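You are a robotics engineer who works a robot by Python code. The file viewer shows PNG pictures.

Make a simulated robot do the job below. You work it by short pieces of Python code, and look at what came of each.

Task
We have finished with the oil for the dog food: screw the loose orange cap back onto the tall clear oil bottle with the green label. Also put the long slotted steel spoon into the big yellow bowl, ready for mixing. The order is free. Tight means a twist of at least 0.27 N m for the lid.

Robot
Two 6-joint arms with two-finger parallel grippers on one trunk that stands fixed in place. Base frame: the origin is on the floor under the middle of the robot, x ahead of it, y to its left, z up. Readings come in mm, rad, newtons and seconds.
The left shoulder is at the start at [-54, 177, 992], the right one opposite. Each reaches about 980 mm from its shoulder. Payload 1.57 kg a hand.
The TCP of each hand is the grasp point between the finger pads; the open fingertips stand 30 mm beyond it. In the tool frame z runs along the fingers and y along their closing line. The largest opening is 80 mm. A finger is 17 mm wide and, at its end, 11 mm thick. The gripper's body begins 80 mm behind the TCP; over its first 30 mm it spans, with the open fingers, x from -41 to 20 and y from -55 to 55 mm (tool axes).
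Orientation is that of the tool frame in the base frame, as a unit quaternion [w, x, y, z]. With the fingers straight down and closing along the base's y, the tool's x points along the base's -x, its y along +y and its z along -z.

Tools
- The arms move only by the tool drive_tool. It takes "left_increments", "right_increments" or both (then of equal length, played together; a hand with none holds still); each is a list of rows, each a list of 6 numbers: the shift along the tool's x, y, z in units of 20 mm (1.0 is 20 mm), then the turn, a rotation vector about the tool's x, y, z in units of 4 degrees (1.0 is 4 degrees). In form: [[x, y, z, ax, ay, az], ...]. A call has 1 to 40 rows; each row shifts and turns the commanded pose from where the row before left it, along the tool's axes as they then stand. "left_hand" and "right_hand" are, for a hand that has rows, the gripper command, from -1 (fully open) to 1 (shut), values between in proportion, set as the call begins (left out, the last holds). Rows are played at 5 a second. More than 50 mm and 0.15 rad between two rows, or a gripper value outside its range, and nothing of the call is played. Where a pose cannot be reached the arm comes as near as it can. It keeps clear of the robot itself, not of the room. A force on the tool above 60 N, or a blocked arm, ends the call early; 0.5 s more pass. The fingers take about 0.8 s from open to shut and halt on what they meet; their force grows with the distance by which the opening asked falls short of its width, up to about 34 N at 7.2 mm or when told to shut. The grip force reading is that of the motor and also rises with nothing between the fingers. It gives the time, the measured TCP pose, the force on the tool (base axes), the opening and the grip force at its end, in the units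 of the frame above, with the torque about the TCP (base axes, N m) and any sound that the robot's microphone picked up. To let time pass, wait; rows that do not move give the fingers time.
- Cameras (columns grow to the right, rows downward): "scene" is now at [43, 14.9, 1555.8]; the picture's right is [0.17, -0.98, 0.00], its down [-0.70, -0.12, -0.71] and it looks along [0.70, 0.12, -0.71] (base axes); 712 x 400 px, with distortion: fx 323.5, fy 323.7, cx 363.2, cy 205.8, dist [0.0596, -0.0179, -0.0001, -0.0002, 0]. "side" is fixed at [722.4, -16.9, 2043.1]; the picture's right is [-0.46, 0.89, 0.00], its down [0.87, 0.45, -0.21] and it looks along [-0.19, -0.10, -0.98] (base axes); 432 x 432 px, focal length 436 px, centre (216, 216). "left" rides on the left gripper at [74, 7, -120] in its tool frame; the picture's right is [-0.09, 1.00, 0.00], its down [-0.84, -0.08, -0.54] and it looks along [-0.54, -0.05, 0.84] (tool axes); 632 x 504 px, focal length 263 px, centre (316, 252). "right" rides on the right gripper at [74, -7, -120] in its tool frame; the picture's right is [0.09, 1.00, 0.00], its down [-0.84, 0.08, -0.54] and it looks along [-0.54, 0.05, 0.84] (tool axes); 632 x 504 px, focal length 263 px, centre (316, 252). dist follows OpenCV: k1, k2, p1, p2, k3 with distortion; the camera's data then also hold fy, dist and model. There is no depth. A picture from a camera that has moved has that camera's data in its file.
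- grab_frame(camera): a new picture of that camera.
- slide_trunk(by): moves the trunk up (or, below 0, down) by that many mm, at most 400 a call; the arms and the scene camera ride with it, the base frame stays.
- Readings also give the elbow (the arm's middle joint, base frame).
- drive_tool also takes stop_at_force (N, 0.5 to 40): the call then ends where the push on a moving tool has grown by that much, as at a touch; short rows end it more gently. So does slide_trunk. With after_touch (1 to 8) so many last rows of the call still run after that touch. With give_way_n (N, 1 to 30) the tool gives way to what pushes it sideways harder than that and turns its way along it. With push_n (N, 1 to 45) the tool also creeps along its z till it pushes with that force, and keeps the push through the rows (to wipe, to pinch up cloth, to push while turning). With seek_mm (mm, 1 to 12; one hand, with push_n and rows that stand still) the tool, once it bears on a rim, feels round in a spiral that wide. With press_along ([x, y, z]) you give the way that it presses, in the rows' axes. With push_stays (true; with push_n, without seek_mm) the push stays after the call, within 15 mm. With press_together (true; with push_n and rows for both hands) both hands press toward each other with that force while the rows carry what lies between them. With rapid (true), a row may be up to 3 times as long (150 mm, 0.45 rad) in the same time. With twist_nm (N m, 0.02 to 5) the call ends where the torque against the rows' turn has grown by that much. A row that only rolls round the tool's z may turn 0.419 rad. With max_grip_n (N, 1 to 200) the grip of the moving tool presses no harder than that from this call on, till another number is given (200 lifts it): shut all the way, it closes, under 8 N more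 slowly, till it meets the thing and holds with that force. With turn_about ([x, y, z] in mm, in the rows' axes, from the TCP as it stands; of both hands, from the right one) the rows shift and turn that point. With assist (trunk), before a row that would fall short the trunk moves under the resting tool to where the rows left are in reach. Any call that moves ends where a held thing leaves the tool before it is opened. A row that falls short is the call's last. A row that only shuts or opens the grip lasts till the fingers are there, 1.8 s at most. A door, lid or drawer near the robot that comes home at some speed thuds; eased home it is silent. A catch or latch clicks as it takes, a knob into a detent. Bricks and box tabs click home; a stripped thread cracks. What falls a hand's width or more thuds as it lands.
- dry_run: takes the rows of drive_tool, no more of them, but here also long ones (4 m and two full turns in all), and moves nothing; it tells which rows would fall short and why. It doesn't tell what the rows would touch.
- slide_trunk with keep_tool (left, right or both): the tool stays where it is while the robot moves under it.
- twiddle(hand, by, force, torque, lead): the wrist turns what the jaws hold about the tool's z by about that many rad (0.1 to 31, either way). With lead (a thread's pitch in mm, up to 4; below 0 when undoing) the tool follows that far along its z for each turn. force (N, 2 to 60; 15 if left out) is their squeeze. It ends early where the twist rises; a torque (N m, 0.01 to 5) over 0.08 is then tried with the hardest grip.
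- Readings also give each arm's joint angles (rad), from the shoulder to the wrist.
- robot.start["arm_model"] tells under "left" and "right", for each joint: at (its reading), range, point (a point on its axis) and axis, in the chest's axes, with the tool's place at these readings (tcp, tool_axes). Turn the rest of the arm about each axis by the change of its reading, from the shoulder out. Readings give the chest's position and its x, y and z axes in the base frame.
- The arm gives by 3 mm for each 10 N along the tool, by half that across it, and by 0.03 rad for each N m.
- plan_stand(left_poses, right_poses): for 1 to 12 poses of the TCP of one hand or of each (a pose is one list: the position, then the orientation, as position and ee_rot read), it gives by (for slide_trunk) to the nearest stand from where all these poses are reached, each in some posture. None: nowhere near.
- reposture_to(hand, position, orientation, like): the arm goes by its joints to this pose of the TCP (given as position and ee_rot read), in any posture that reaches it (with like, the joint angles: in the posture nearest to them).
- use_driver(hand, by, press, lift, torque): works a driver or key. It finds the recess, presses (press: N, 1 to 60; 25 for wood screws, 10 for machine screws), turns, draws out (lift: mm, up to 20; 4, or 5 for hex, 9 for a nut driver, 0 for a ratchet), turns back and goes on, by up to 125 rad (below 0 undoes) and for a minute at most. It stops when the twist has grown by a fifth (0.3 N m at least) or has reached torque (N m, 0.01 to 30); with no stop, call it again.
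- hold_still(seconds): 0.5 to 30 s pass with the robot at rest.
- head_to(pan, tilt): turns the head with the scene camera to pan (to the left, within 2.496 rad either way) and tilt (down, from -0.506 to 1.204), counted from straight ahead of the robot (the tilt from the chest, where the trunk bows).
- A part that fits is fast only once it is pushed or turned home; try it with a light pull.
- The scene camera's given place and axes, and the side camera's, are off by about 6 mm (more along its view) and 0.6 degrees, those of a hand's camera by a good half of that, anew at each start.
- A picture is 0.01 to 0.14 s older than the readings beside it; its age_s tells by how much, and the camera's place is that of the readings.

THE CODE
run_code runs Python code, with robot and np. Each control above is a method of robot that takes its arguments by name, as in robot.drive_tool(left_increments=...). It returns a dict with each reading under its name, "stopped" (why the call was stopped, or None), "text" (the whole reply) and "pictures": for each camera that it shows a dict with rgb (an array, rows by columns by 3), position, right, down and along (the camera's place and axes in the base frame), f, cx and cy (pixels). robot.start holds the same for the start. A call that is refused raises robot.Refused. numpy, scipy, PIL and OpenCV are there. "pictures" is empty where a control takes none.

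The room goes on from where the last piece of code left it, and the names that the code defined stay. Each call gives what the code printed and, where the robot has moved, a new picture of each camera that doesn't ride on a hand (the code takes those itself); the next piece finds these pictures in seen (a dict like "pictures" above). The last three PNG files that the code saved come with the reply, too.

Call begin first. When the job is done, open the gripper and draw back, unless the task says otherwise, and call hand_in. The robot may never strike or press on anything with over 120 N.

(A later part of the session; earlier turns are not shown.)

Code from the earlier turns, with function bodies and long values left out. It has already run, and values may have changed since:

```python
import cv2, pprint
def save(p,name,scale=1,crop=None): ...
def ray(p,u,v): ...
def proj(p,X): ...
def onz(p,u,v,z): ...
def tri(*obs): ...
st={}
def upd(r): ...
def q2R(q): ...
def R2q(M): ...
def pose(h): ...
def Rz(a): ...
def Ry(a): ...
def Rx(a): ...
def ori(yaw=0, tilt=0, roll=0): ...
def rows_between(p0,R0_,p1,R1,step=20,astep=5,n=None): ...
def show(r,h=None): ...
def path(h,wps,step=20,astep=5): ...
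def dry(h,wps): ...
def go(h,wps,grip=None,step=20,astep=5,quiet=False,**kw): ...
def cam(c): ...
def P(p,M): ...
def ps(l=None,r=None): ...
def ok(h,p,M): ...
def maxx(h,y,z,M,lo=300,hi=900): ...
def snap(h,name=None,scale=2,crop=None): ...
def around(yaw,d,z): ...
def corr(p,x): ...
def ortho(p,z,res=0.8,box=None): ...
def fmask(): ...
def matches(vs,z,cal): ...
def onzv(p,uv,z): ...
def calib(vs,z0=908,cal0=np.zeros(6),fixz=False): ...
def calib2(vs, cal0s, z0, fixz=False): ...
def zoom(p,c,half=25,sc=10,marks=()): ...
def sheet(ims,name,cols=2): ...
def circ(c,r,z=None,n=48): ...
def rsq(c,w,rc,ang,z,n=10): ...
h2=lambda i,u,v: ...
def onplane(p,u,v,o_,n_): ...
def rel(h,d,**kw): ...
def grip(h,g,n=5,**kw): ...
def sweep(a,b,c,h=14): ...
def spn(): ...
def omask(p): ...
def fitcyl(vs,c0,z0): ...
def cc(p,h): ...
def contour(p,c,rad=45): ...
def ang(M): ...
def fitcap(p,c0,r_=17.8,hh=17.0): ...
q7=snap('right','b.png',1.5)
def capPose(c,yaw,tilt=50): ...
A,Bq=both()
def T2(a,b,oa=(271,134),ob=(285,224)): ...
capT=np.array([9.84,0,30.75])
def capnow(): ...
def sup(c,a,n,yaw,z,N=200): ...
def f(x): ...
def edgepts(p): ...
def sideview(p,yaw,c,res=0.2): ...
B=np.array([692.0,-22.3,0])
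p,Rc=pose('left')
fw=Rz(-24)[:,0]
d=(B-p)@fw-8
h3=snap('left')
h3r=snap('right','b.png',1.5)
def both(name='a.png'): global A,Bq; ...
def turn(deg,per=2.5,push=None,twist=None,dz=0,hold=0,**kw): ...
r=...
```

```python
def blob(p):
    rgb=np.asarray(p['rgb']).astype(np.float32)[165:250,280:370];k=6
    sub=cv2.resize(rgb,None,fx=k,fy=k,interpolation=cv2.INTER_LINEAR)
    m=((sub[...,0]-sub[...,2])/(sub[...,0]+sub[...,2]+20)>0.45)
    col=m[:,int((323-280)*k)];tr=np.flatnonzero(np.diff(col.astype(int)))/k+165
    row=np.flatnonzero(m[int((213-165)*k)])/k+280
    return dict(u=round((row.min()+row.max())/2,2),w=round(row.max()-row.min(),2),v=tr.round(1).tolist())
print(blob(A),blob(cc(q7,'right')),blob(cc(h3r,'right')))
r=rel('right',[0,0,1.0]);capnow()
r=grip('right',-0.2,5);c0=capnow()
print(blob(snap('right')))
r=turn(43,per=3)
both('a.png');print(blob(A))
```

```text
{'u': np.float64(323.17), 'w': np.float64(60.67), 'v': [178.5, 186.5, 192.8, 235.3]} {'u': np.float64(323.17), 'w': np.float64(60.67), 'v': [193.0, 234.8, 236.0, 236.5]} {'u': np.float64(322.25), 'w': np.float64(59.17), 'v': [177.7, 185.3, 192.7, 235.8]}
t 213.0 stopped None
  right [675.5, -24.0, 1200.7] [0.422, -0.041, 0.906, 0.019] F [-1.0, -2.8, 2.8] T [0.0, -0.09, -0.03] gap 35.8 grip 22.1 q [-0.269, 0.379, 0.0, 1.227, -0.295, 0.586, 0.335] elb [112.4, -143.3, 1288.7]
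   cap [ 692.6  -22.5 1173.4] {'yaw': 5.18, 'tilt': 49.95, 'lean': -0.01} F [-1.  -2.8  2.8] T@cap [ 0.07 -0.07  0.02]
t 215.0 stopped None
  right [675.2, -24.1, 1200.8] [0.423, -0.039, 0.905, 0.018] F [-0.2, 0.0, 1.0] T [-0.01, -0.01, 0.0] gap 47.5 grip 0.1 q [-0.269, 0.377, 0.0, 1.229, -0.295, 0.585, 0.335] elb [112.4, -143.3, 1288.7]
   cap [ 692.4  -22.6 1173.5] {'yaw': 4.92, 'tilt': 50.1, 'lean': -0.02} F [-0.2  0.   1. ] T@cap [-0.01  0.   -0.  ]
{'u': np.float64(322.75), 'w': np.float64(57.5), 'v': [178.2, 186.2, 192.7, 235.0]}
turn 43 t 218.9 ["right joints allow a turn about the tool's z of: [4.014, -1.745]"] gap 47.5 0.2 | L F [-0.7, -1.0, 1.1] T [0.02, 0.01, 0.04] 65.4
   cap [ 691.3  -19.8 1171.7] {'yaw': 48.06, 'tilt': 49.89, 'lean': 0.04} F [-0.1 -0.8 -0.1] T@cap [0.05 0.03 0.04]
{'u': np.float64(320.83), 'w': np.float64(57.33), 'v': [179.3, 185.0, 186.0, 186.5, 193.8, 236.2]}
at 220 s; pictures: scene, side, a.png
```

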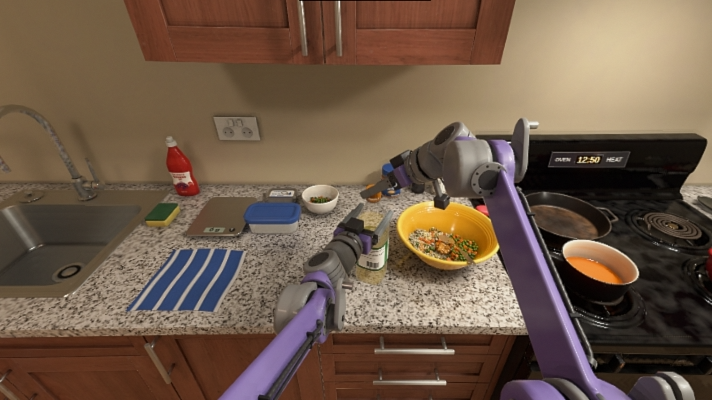

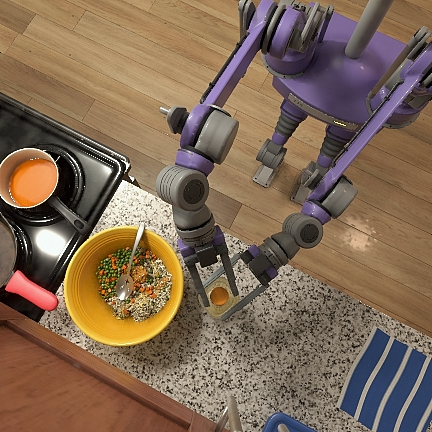

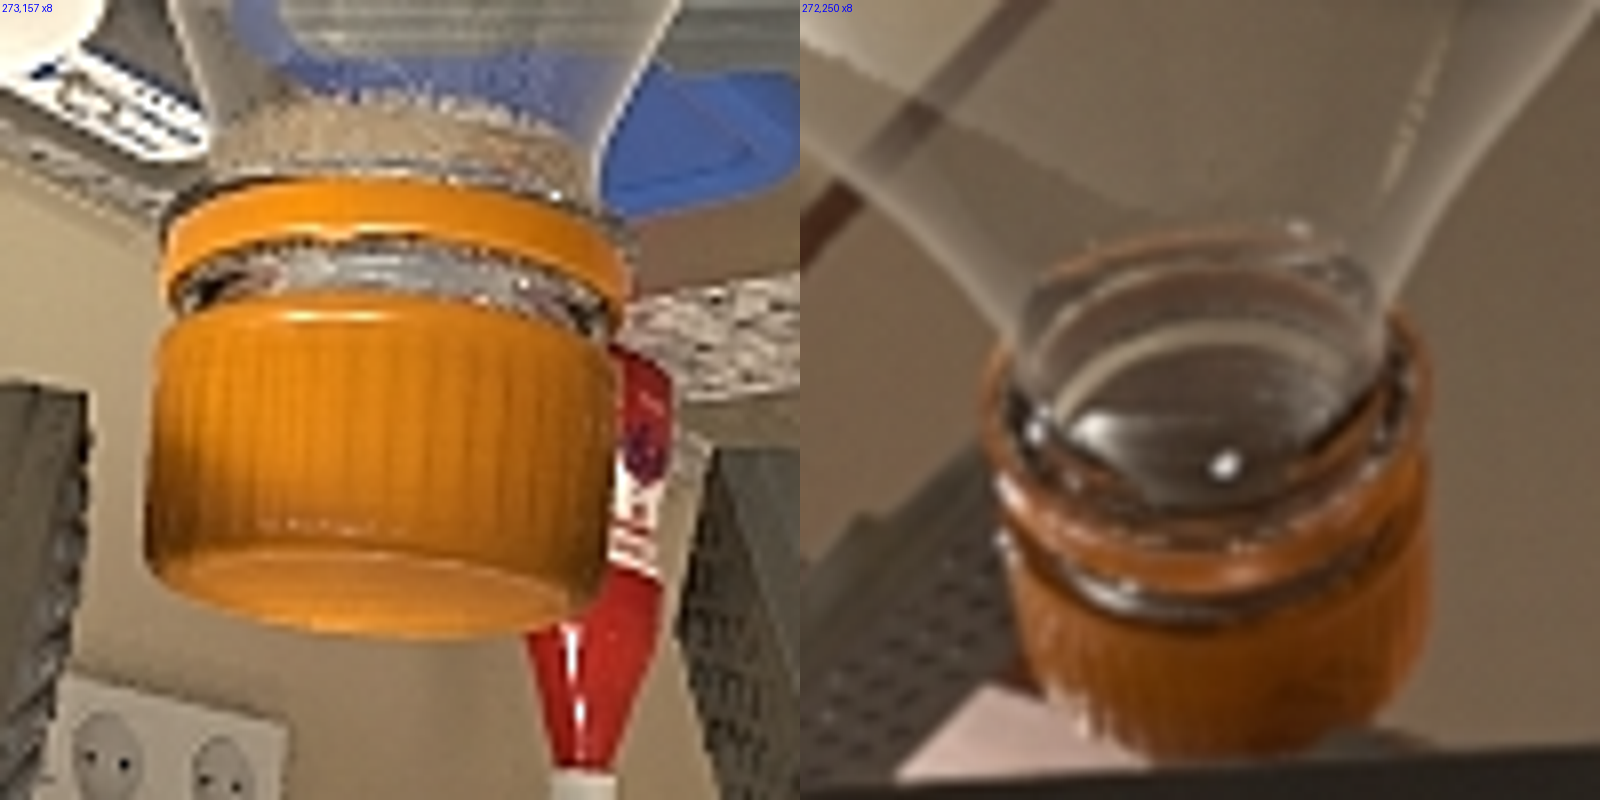

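```python
def capuv(p):
    b=blob(p);v=[x for x in b['v'] if x>225];return float(b['u']),v[0],b
def align():
    for k in range(2):
        u,v,b=capuv(snap('right'));dy=(u-322.8)*0.61;dz=(v-235.2)*0.61
        print('   align',round(dy,2),round(dz,2),b['v'],b['w'])
        assert abs(dy)<5 and abs(dz)<4 and 54<b['w']<61
        p,Rc=pose('right');f_=np.cross(Rc[:,1],[0,0,1.]);df=(np.array([692.0,-21.7,0])-(p+Rc@capT))@f_
        if abs(dy)<0.6 and abs(dz)<0.8 and abs(df)<1.2:break
        rel('right',dy*Rc[:,1]+[0,0,dz]+(df*f_ if abs(df)>=1.2 else 0),quiet=True)
def regrip(N=28):
    r=upd(robot.drive_tool(right_increments=[[0]*6]*5,right_hand=1,max_grip_n=N));print('   grip',r['right_finger_gap'],r['right_grip_force'],r['stopped']);capnow()
def release():
    if st['right_contact_force'][2]>2.5: rel('right',[0,0,1.0],quiet=True)
    r=upd(robot.drive_tool(right_increments=[[0]*6]*4,right_hand=-0.2));print('   open',r['right_finger_gap'])
def back(to=48):
    p,Rc=pose('right');return turn(to-ang(Rc)['yaw'],per=3)
total=35
def stroke(twist=0.2,to=2):
    global total
    align();regrip();y0=ang(pose('right')[1])['yaw']
    r=turn(to-y0,per=1.5,push=4,twist=twist,hold=3)
    total+=y0-ang(pose('right')[1])['yaw'];print('TOTAL',round(total),blob(snap('right')))
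    return r
for k in range(2):
    r=stroke()
    if r['stopped']:break
    release();back()
both('a.png')
```

```text
align -1.25 0.61 [179.5, 185.0, 185.8, 186.7, 193.8, 236.2] 57.5
   align 0.84 0.61 [179.8, 185.5, 194.0, 236.2] 57.67
   grip 35.5 26.0 None
   cap [ 692.4  -22.3 1173.6] {'yaw': 47.99, 'tilt': 50.05, 'lean': 0.14} F [-0.3  0.5  0.7] T@cap [-0.03 -0.02  0.01]
turn -45.99 t 233.2 ["right joints allow a turn about the tool's z of: [2.443, -3.316]"] gap 35.5 25.1 | L F [0.7, -0.2, 1.2] T [0.05, 0.03, -0.12] 65.3
   cap [ 692.4  -22.7 1172.6] {'yaw': 2.1, 'tilt': 49.95, 'lean': 0.16} F [-1.4  0.4  2.8] T@cap [-0.03  0.01  0.04]
TOTAL 81 {'u': np.float64(323.33), 'w': np.float64(60.0), 'v': [178.2, 185.8, 192.0, 234.5]}
   open 48.5
turn 46.05 t 239.4 ["right joints allow a turn about the tool's z of: [4.014, -1.745]"] gap 48.5 0.0 | L F [-1.0, -0.6, 1.6] T [0.05, -0.02, 0.0] 65.3
   cap [ 693.6  -21.8 1172.4] {'yaw': 48.15, 'tilt': 49.98, 'lean': 0.23} F [ 0.5 -0.7  0.3] T@cap [0.01 0.02 0.01]
   align 0.84 -5.73 [178.8, 185.8, 192.2, 225.0, 225.8, 235.2] 62.67
Traceback (most recent call last):
  File "code42", line 27, in <module>
    r=stroke()
  File "code42", line 22, in stroke
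    align();regrip();y0=ang(pose('right')[1])['yaw']
    ~~~~~^^
  File "code42", line 8, in align
    assert abs(dy)<5 and abs(dz)<4 and 54<b['w']<61
           ^^^^^^^^^^^^^^^^^^^^^^^^^^^^^^^^^^^^^^^^
AssertionError
at 240 s; pictures: scene, side
```

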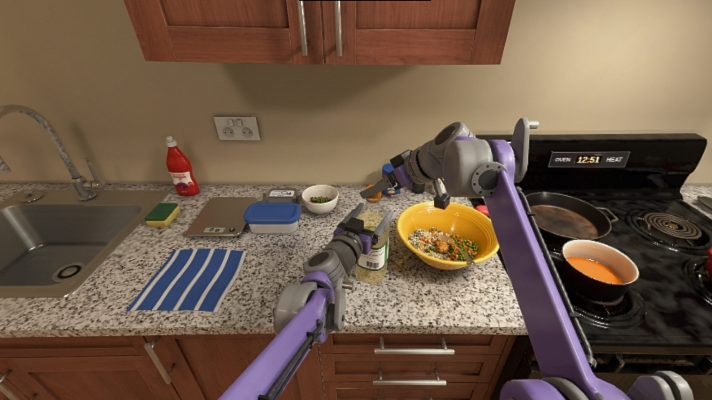

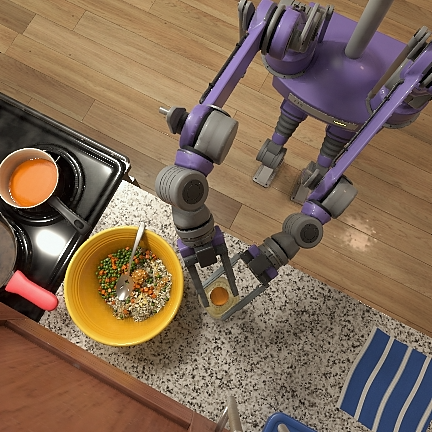

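```python
def blob(p):
    rgb=np.asarray(p['rgb']).astype(np.float32)[165:250,280:370];k=6
    sub=cv2.resize(rgb,None,fx=k,fy=k,interpolation=cv2.INTER_LINEAR)
    m=((sub[...,0]-sub[...,2])/(sub[...,0]+sub[...,2]+20)>0.45)&(sub[...,1]>0.33*sub[...,0])
    col=m[:,(321-280)*k:(326-280)*k].mean(1)>0.3;tr=np.flatnonzero(np.diff(col.astype(int)))/k+165
    rr=m[int((213-165)*k)];c=(323-280)*k;a=c;b=c
    while a>0 and rr[a]:a-=1
    while b<len(rr)-1 and rr[b]:b+=1
    return dict(u=round(float((a+b)/2/k+280),2),w=round(float((b-a)/k),2),v=tr.round(1).tolist())
def capuv(p):
    b=blob(p);v=[x for x in b['v'] if x<243];return float(b['u']),v[-1],b
both('a.png');print(blob(A))
```

```text
{'u': 321.58, 'w': 57.83, 'v': [178.8, 186.5, 192.3, 235.2]}
at 243 s; pictures: a.png
```

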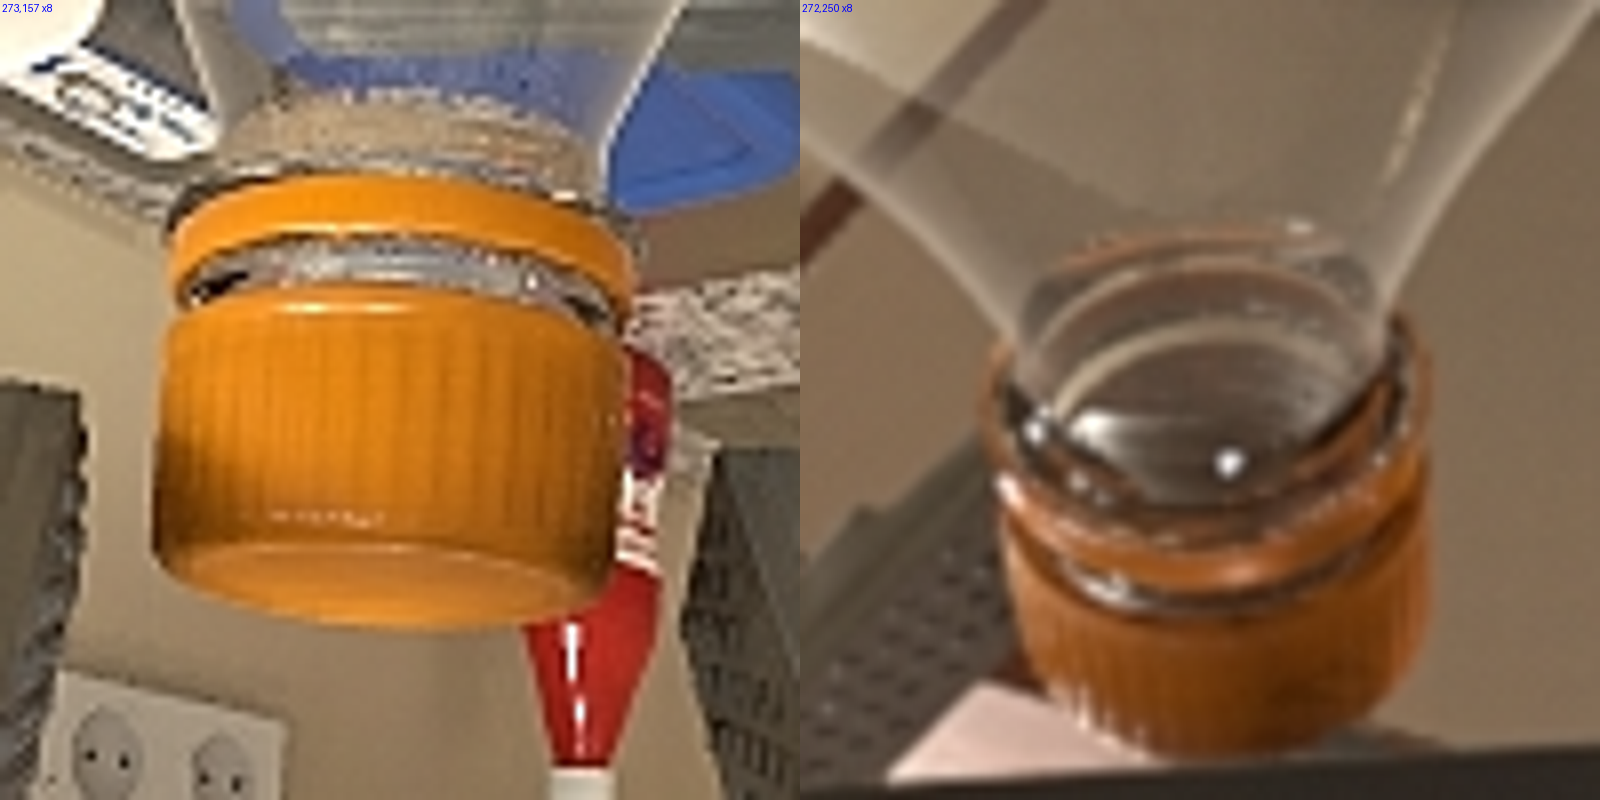

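```python
def align():
    u,v,b=capuv(snap('right'));dy=(u-322.8)*0.61;dz=(v-235.2)*0.61
    print('   align',round(dy,2),round(dz,2),b['v'],b['w'])
    assert abs(dy)<5 and abs(dz)<4 and 54<b['w']<61
    p,Rc=pose('right');f_=np.cross(Rc[:,1],[0,0,1.]);df=(np.array([692.2,-21.9,0])-(p+Rc@capT))@f_
    if abs(dy)<0.9 and abs(dz)<0.9 and abs(df)<1.5:return
    rel('right',0.7*(dy*Rc[:,1]+[0,0,dz]+(df*f_ if abs(df)>=1.2 else 0)),quiet=True)
for k in range(3):
    r=stroke()
    if r['stopped']:break
    release();back()
both('a.png')
```

```text
align -0.74 0.0 [179.0, 186.2, 192.3, 235.2] 57.83
   grip 35.4 26.6 None
   cap [ 693.5  -21.7 1172.7] {'yaw': 48.38, 'tilt': 49.98, 'lean': 0.12} F [ 0.7  0.6 -0.9] T@cap [ 0.01  0.01 -0.02]
turn -46.38 t 254.9 ["right joints allow a turn about the tool's z of: [2.443, -3.491]"] gap 35.4 26.8 | L F [-0.2, 0.9, 3.4] T [-0.03, -0.08, -0.02] 65.2
   cap [ 690.5  -20.2 1172. ] {'yaw': 1.94, 'tilt': 49.96, 'lean': 0.36} F [ 3.  -0.9  7.2] T@cap [0.39 0.05 0.02]
TOTAL 127 {'u': 323.42, 'w': 58.17, 'v': [179.2, 187.0, 192.0, 235.2]}
   open 48.2
turn 46.1 t 260.9 ["right joints allow a turn about the tool's z of: [4.014, -1.745]"] gap 48.2 0.2 | L F [-0.5, -0.8, 4.6] T [-0.04, 0.03, -0.13] 65.2
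   cap [ 691.8  -21.  1172. ] {'yaw': 48.08, 'tilt': 50.03, 'lean': 0.09} F [ 0.4  0.7 -0.6] T@cap [-0.02  0.01  0.01]
   align -0.59 0.0 [180.0, 186.3, 193.0, 235.2] 57.67
   grip 35.4 25.2 None
   cap [ 691.7  -21.4 1172.2] {'yaw': 47.76, 'tilt': 49.94, 'lean': 0.01} F [ 1.7 -1.6  3.1] T@cap [-0.06  0.01  0.04]
Traceback (most recent call last):
  File "code44", line 10, in <module>
    r=stroke()
  File "code42", line 23, in stroke
    r=turn(to-y0,per=1.5,push=4,twist=twist,hold=3)
  File "code40", line 8, in turn
    a.update(kw);r=upd(robot.drive_tool(**a))
                       ~~~~~~~~~~~~~~~~^^^^^
Refused: the controller broke the call off; the robot may have moved
at 270 s; pictures: scene, side
```

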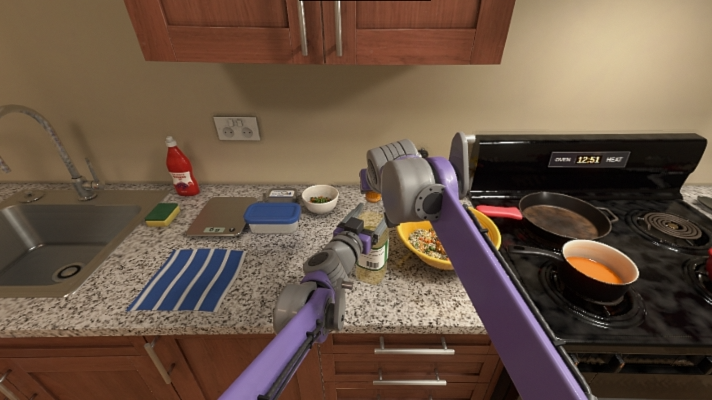

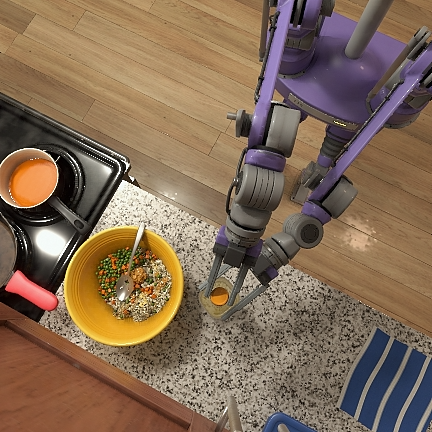

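```python
r=upd(robot.hold_still(seconds=1));print(r['text']);capnow()
both('a.png');print(blob(A));save(A,'b.png',1.5);save(Bq,'c.png',1.5)
```

```text
time_s: 273.4
left_position: [684.5, -19.0, 1117.0]
left_ee_rot: [0.678, 0.15, 0.704, -0.147]
left_contact_force: [0.6, -0.7, -0.3]
left_mean force: [-0.23, 0.01, 0.09]
left_ft_torque: [-0.03, 0.0, 0.03]
left_finger_gap: 64.7
left_grip_force: 19.9
left_joint angles: [-0.202, 0.382, 0.0, 1.929, 1.974, 0.241, -2.019]
left_elbow: [115.4, 150.5, 1289.4]
right_position: [674.9, -23.8, 1199.0]
right_ee_rot: [0.422, -0.059, 0.904, 0.027]
right_contact_force: [-0.1, -0.8, -0.5]
right_mean force: [-0.53, -0.6, -0.18]
right_ft_torque: [0.04, 0.12, -0.03]
right_finger_gap: 35.4
right_grip_force: 25.4
right_joint angles: [-0.255, 0.372, 0.0, 1.234, -0.223, 0.574, 0.241]
right_elbow: [112.5, -147.0, 1292.6]
trunk travel left (down, up): [-275.0, 53.0]
chest position: [-84.7, 0.2, 996.8]
chest axes: [[0.9899, 0.0, -0.1418], [0.0, 1.0, 0.0001], [0.1418, -0.0001, 0.9899]]
head pan, tilt: [0.0, 0.599]
   cap [ 692.   -21.6 1171.7] {'yaw': 7.44, 'tilt': 50.04, 'lean': -0.06} F [-0.1 -0.8 -0.5] T@cap [ 0.06  0.11 -0.02]
{'u': 323.5, 'w': 58.0, 'v': [180.2, 188.0, 192.3, 234.7]}
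at 274 s; pictures: scene, side, a.png, b.png, c.png
```

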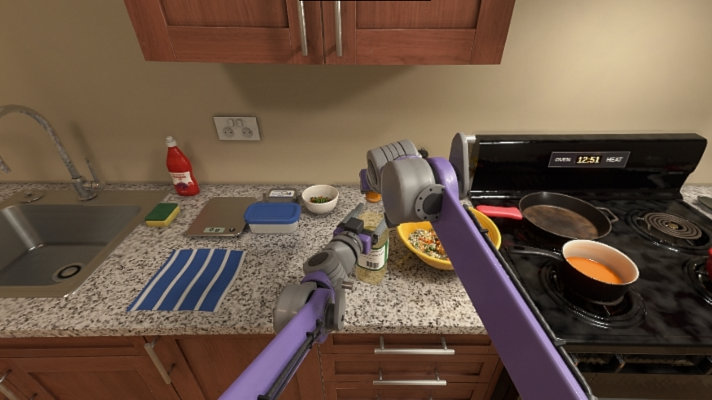

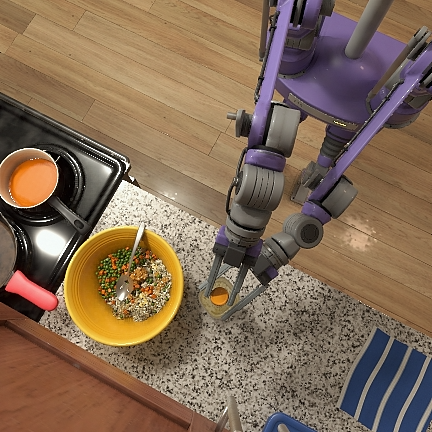

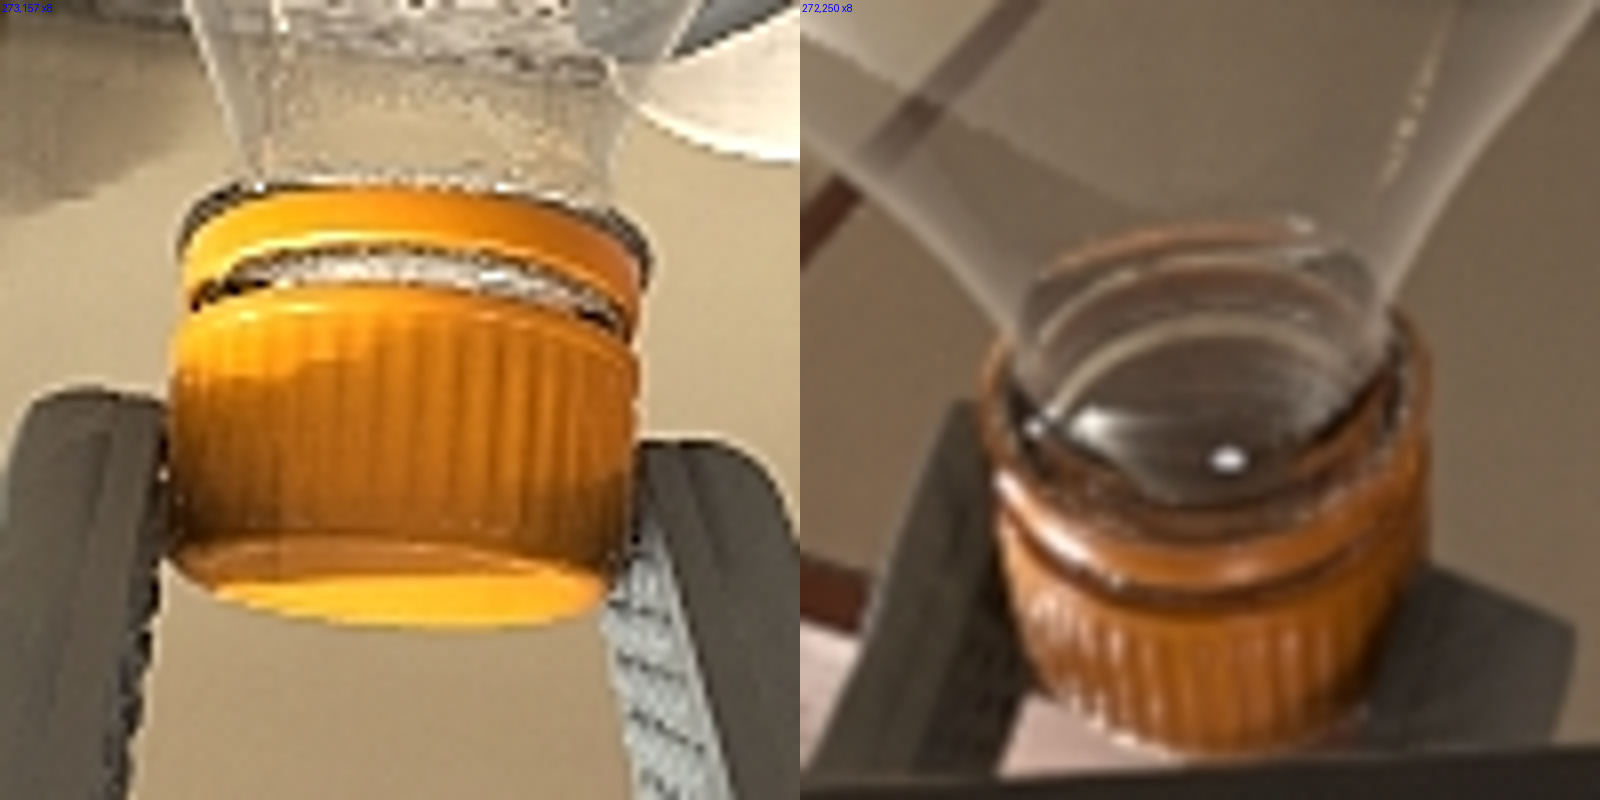

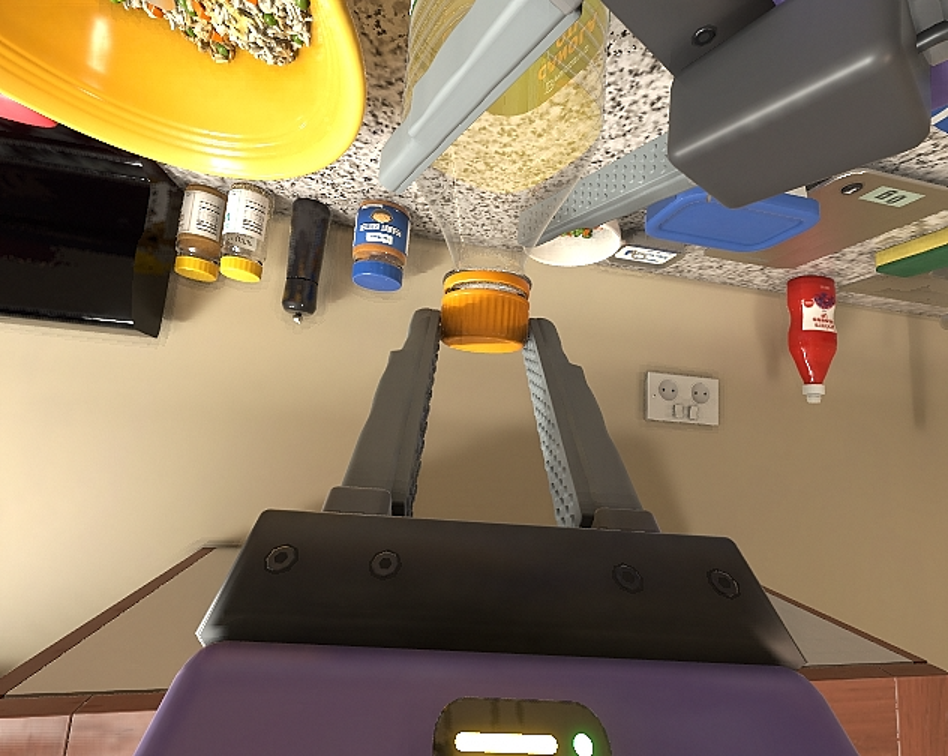

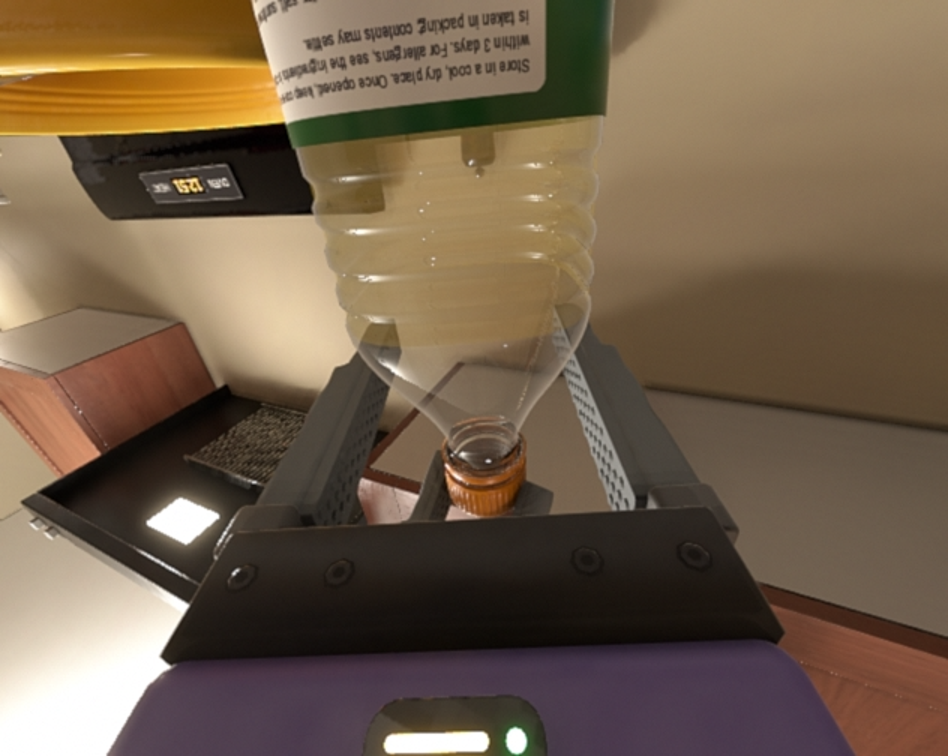

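```python
total=167
def stroke(twist=0.2,to=2,per=1.2):
    global total
    align();regrip();y0=ang(pose('right')[1])['yaw']
    try:
        r=turn(to-y0,per=per,twist=twist,dz=(to-y0)/360*3.4-0.3)
    except robot.Refused as e:
        print('REFUSED',e);r=upd(robot.hold_still(seconds=0.5));r['stopped']='refused';capnow()
    total+=y0-ang(pose('right')[1])['yaw'];print('TOTAL',round(total),blob(snap('right')))
    return r
release();back()
for k in range(2):
    r=stroke()
    if r['stopped']:break
    release();back()
both('a.png')
```

```text
open 47.6
turn 40.56 t 281.7 ["right joints allow a turn about the tool's z of: [4.014, -1.745]"] gap 47.6 0.0 | L F [-0.8, -1.0, -0.1] T [-0.01, -0.01, 0.05] 64.7
   cap [ 692.4  -21.2 1171.5] {'yaw': 47.98, 'tilt': 50.27, 'lean': -0.24} F [-0.7 -0.2  0.4] T@cap [ 0.02 -0.04 -0.03]
   align 0.07 -0.55 [180.3, 186.0, 187.0, 187.5, 192.2, 234.3] 57.5
   grip 35.8 26.4 None
   cap [ 692.7  -21.7 1171.6] {'yaw': 47.77, 'tilt': 50.07, 'lean': -0.33} F [ 0.3 -0.8  0.4] T@cap [-0.01  0.01  0.03]
turn -45.77 t 292.2 ["right joints allow a turn about the tool's z of: [2.443, -3.491]"] gap 35.8 25.5 | L F [0.3, 0.0, 0.8] T [0.01, -0.1, 0.0] 64.8
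   cap [ 690.7  -22.2 1172.3] {'yaw': 2.07, 'tilt': 49.69, 'lean': -0.45} F [-0.6 -1.3  0.4] T@cap [0.04 0.   0.03]
TOTAL 213 {'u': 323.33, 'w': 57.67, 'v': [180.8, 188.5, 192.0, 234.3]}
   open 47.8
turn 45.93 t 297.4 ["right joints allow a turn about the tool's z of: [4.014, -1.745]"] gap 47.8 0.0 | L F [-0.6, -0.5, 1.5] T [0.05, -0.02, -0.05] 64.8
   cap [ 692.9  -22.5 1172.1] {'yaw': 47.96, 'tilt': 49.8, 'lean': -0.43} F [0.5 0.3 0.5] T@cap [-0.01 -0.01 -0.02]
   align 0.48 -0.43 [180.8, 187.0, 188.0, 188.5, 192.2, 234.5] 57.5
   grip 35.4 25.9 None
   cap [ 691.2  -21.1 1171.4] {'yaw': 48.0, 'tilt': 50.08, 'lean': -0.44} F [1.4 1.3 3.3] T@cap [-0.03  0.06  0.05]
turn -46.0 t 309.5 ["right joints allow a turn about the tool's z of: [2.793, -3.142]", 'stopped in row 36 (right hand): the torque grew by the amount asked; the commanded pose is now the measured one'] gap 35.3 25.8 | L F [-0.9, 0.1, 0.4] T [0.04, 0.0, 0.01] 64.8
   cap [ 692.3  -21.6 1170.9] {'yaw': 7.3, 'tilt': 49.75, 'lean': -0.61} F [ 0.4 -1.9  0. ] T@cap [0.   0.02 0.03]
TOTAL 253 {'u': 323.75, 'w': 58.5, 'v': [181.2, 189.0, 191.8, 234.3]}
at 310 s; pictures: scene, side, a.png
```

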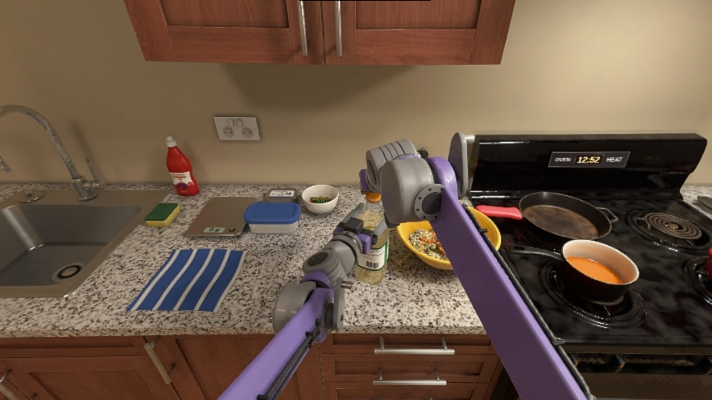

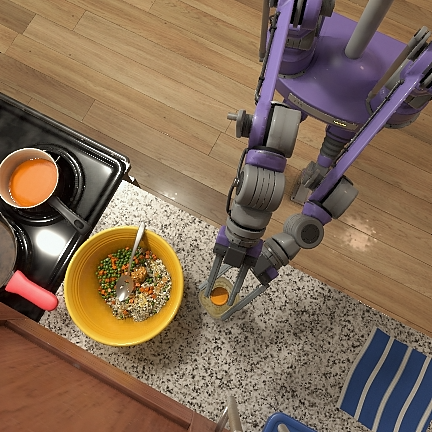

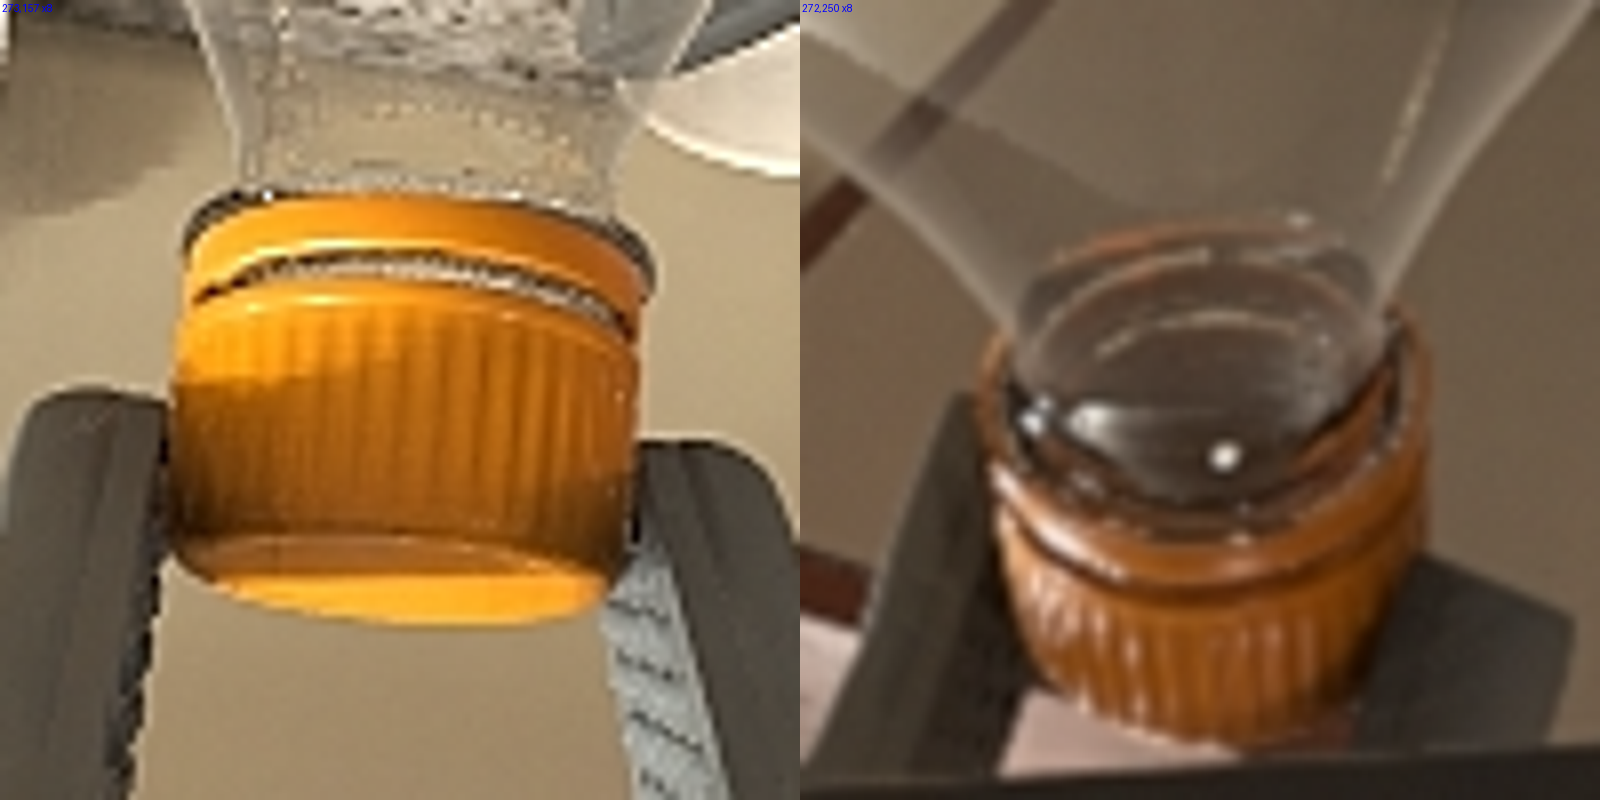

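```python
def torque(n=4):
    out=[]
    for i in range(n):
        r=upd(robot.hold_still(seconds=0.5));p,Rc=pose('right');c=p+Rc@capT;pl,_=pose('left')
        F=np.array(r['right_mean force']);Fl=np.array(r['left_mean force'])
        T=np.array(r['right_ft_torque'])+np.cross((p-c)/1000,F);Tl=np.array(r['left_ft_torque'])+np.cross((pl-c)/1000,Fl)
        out.append([*T,Tl[2],*F,*Fl])
        ex=[l for l in r['text'].split('\n') if not l.startswith(('left_','right_','time_s','trunk','chest','head'))]
        if ex:print(ex)
    m=np.mean(out,0);print('   yaw',ang(Rc)['yaw'],'Tz right %.3f left %.3f'%(m[2],m[3]),'Txy',m[:2],'F',m[4:7],'FL',m[7:],'gaps',r['right_finger_gap'],r['left_finger_gap']);return m[2]
def qturn(deg,per=1.2,twist=None):
    p,Rc=pose('right');up=Rc.T@np.array([0,0,1.]);n=int(np.ceil(abs(deg)/per))
    a=dict(right_increments=[[float(x) for x in [*(up*deg/360*3.4/n/20),*(up*deg/n/4)]] for _ in range(n)],turn_about=[float(x) for x in capT])
    if twist:a['twist_nm']=twist
    r=upd(robot.drive_tool(**a))
    ex=[l for l in r['text'].split('\n') if not l.startswith(('left_','right','time_s','trunk','chest','head'))]
    if ex:print(ex)
    return r
release();back()
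go('right',[capPose([692.2,-21.7,1170.9],48)],quiet=True)
align();regrip(30);torque()
y0=ang(pose('right')[1])['yaw']
for k in range(7):
    r=qturn(-5,twist=0.3);T=torque(2)
    if T>0.12 or r['stopped']:break
print(total+y0-ang(pose('right')[1])['yaw'])
both('a.png');print(blob(A))
```

```text
open 48.4
turn 40.9 t 317.8 ["right joints allow a turn about the tool's z of: [4.014, -1.745]"] gap 48.4 0.1 | L F [0.7, -0.3, 0.7] T [0.04, -0.07, 0.1] 64.7
   cap [ 691.9  -22.3 1171.8] {'yaw': 48.24, 'tilt': 49.98, 'lean': -0.78} F [-0.5 -0.4 -0.6] T@cap [-0.    0.01 -0.03]
   align 0.17 0.3 [182.7, 189.7, 193.2, 235.7] 58.17
   grip 35.4 29.9 None
   cap [ 692.7  -20.9 1170.5] {'yaw': 48.27, 'tilt': 49.99, 'lean': -0.11} F [-0.7  0.6  0.4] T@cap [-0.08 -0.01  0.  ]
   yaw 48.27 Tz right -0.000 left 0.001 Txy [-0.02 -0.01] F [0.02 0.25 0.07] FL [-0.08 -0.09  0.7 ] gaps 35.4 64.7
['stopped in row 5 (right hand): the torque grew by the amount asked; the commanded pose is now the measured one']
   yaw 44.09 Tz right 0.020 left -0.027 Txy [ 0.   -0.02] F [-0.5  -0.48  0.01] FL [-0.17  0.3  -0.43] gaps 35.4 64.7
257.5799999999999
{'u': 322.25, 'w': 59.83, 'v': [182.5, 188.2, 188.7, 190.0, 193.0, 235.5]}
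at 328 s; pictures: scene, side, a.png
```

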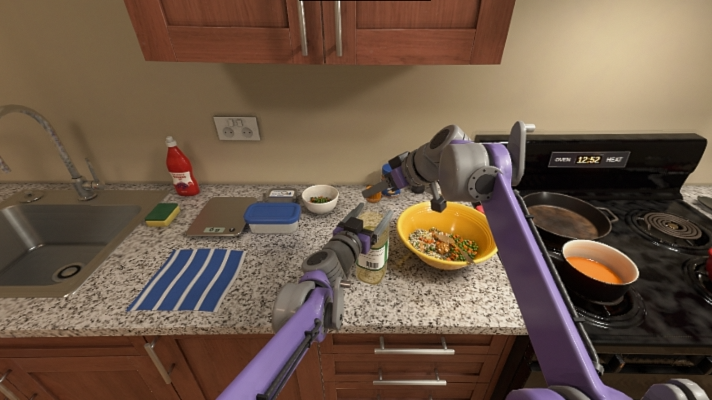

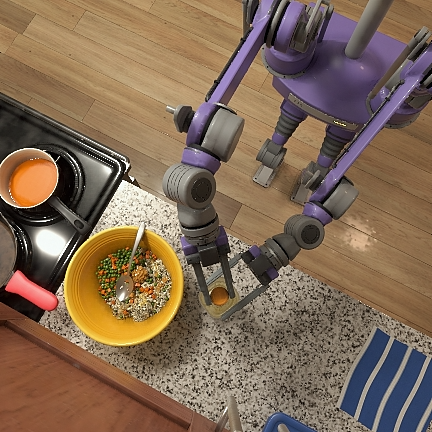

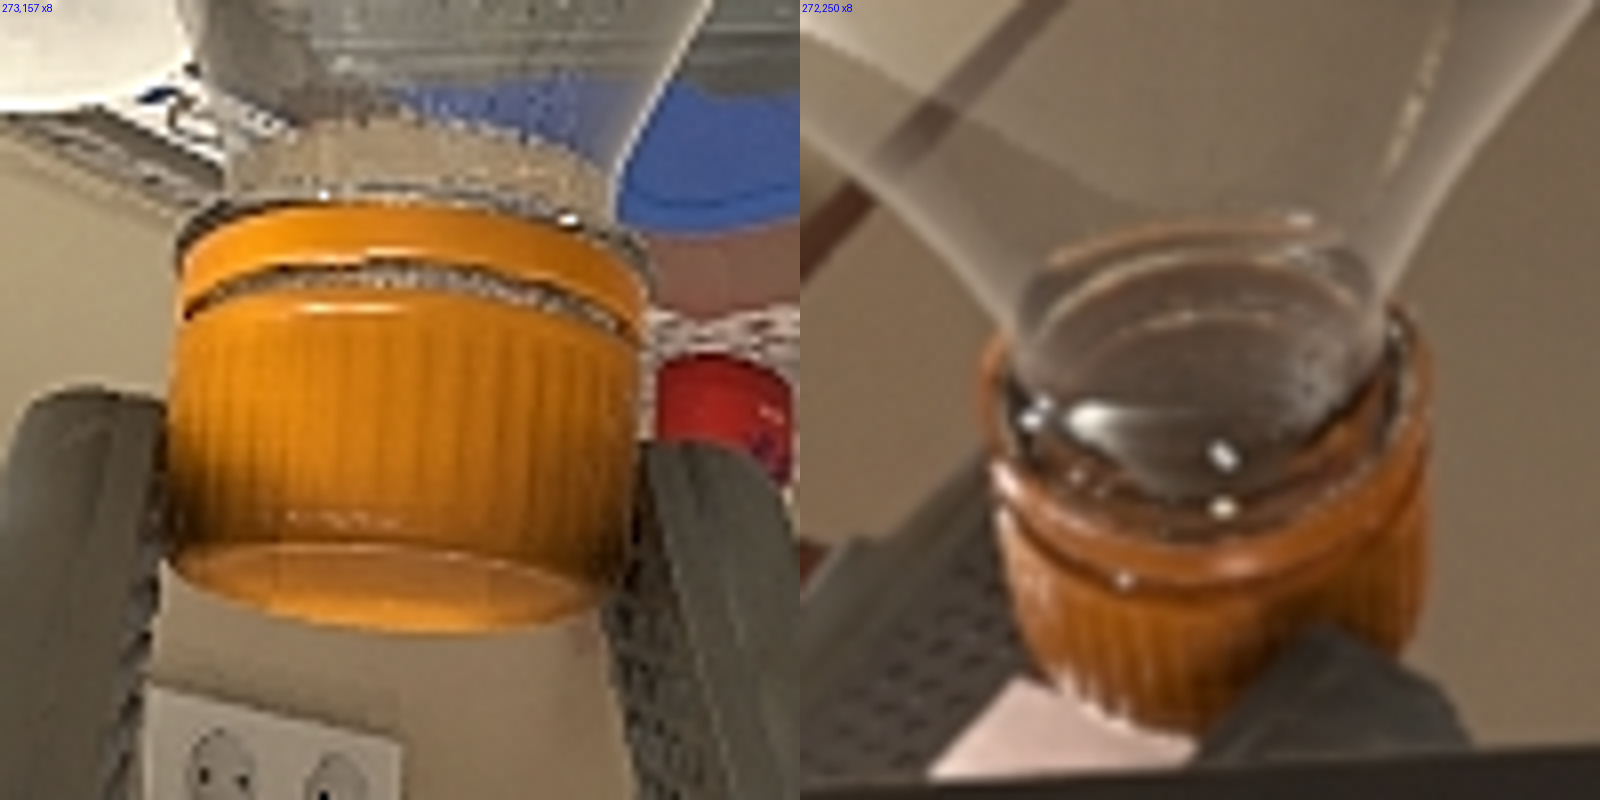

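```python
for k in range(8):
    r=qturn(-1,per=0.5);T=torque(3)
    if T>0.3 or r['stopped']:break
both('a.png');print(blob(A))
```

```text
yaw 43.44 Tz right 0.300 left -0.307 Txy [0.   0.02] F [ 0.73 -1.47  0.16] FL [-0.37  1.07  0.41] gaps 35.4 64.7
{'u': 322.17, 'w': 60.0, 'v': [182.5, 188.2, 188.5, 190.0, 192.8, 235.5]}
at 334 s; pictures: scene, side, a.png
```

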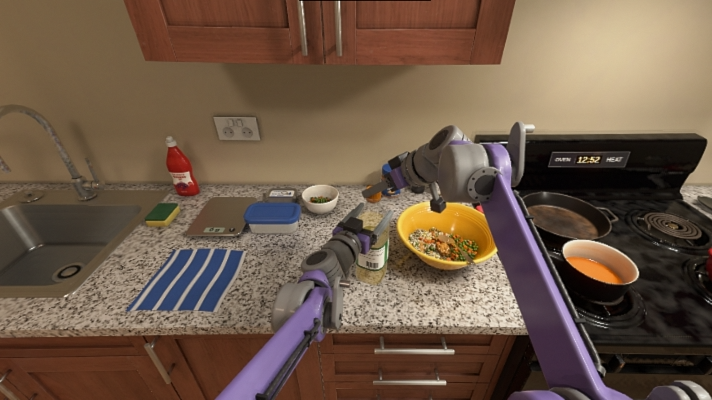

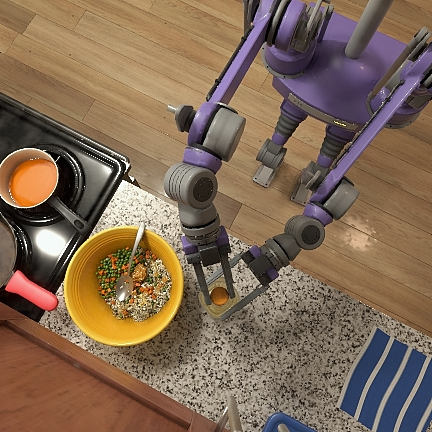

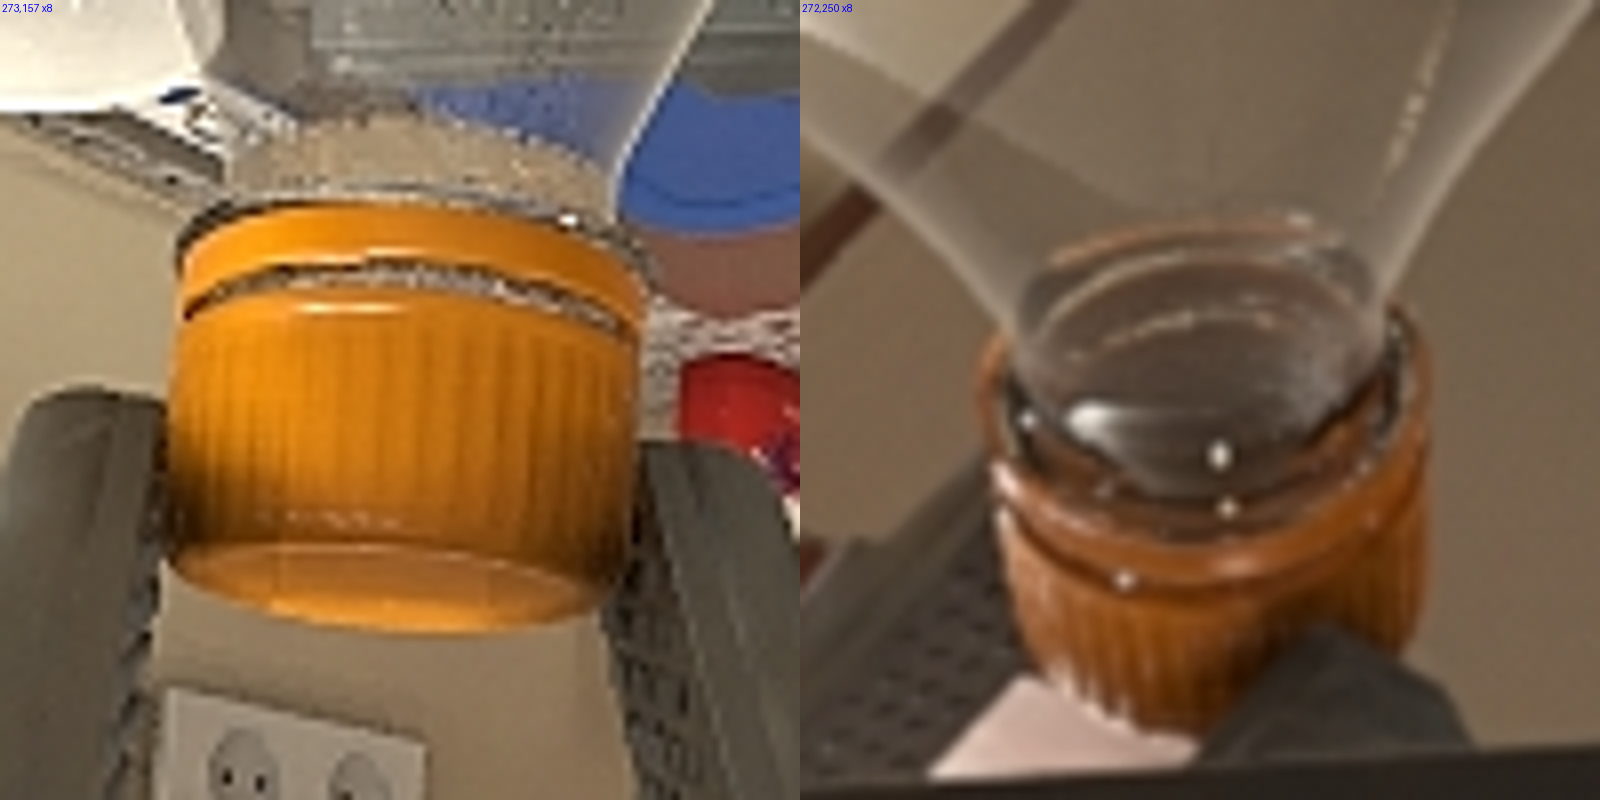

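```python
Bq0=Bq
for k in range(10):
    r=qturn(-0.7,per=0.35);T=torque(4)
    if T>0.43 or r['stopped']:break
both('a.png');print(blob(A))
g=lambda p:cv2.cvtColor(np.asarray(p['rgb']),cv2.COLOR_RGB2GRAY)[10:80,220:370].astype(np.float32)
print('label shift px',cv2.phaseCorrelate(g(Bq0),g(Bq)),'since grip',cv2.phaseCorrelate(g(h3),g(Bq)))
```

```text
yaw 42.73 Tz right 0.310 left -0.325 Txy [0.02 0.01] F [ 1.2  -1.09  0.02] FL [-0.76  1.07  0.52] gaps 35.4 64.7
   yaw 42.34 Tz right 0.343 left -0.315 Txy [0.03 0.04] F [ 1.35 -1.59  0.08] FL [-0.46  0.89  0.61] gaps 35.4 64.7
   yaw 41.63 Tz right 0.333 left -0.326 Txy [0.02 0.01] F [-1.28 -1.7  -0.04] FL [0.44 1.47 0.54] gaps 35.4 64.6
   yaw 40.76 Tz right 0.373 left -0.348 Txy [0.04 0.01] F [ 0.81 -2.96 -0.04] FL [-0.51  2.34  1.61] gaps 35.4 64.6
   yaw 40.15 Tz right 0.384 left -0.361 Txy [ 0.03 -0.02] F [ 0.2  -2.05  0.01] FL [0.03 1.27 1.34] gaps 35.4 64.6
   yaw 39.48 Tz right 0.374 left -0.377 Txy [0.06 0.03] F [-1.51 -1.5  -0.04] FL [0.89 1.41 1.16] gaps 35.4 64.6
   yaw 38.93 Tz right 0.367 left -0.367 Txy [0.04 0.01] F [ 1.11 -1.53  0.  ] FL [-0.4   1.2   1.78] gaps 35.4 64.3
   yaw 38.34 Tz right 0.394 left -0.361 Txy [0.06 0.03] F [ 1.01 -2.11 -0.11] FL [-0.43  1.62  2.07] gaps 35.4 64.3
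   yaw 37.6 Tz right 0.423 left -0.396 Txy [0.06 0.03] F [-0.25 -2.63  0.01] FL [0.33 1.94 2.42] gaps 35.4 64.3
   yaw 36.36 Tz right 0.400 left -0.370 Txy [ 0.05 -0.02] F [-2.03 -2.21  0.21] FL [1.43 2.24 4.31] gaps 35.4 64.1
{'u': 323.25, 'w': 57.83, 'v': [182.3, 190.3, 192.7, 235.7]}
label shift px ((1.5550186746555283, -1.6948586229349587), 0.956638191541036) since grip ((2.3414784949812315, 2.126716814045011), 0.6158470733960469)
at 373 s; pictures: scene, side, a.png
```

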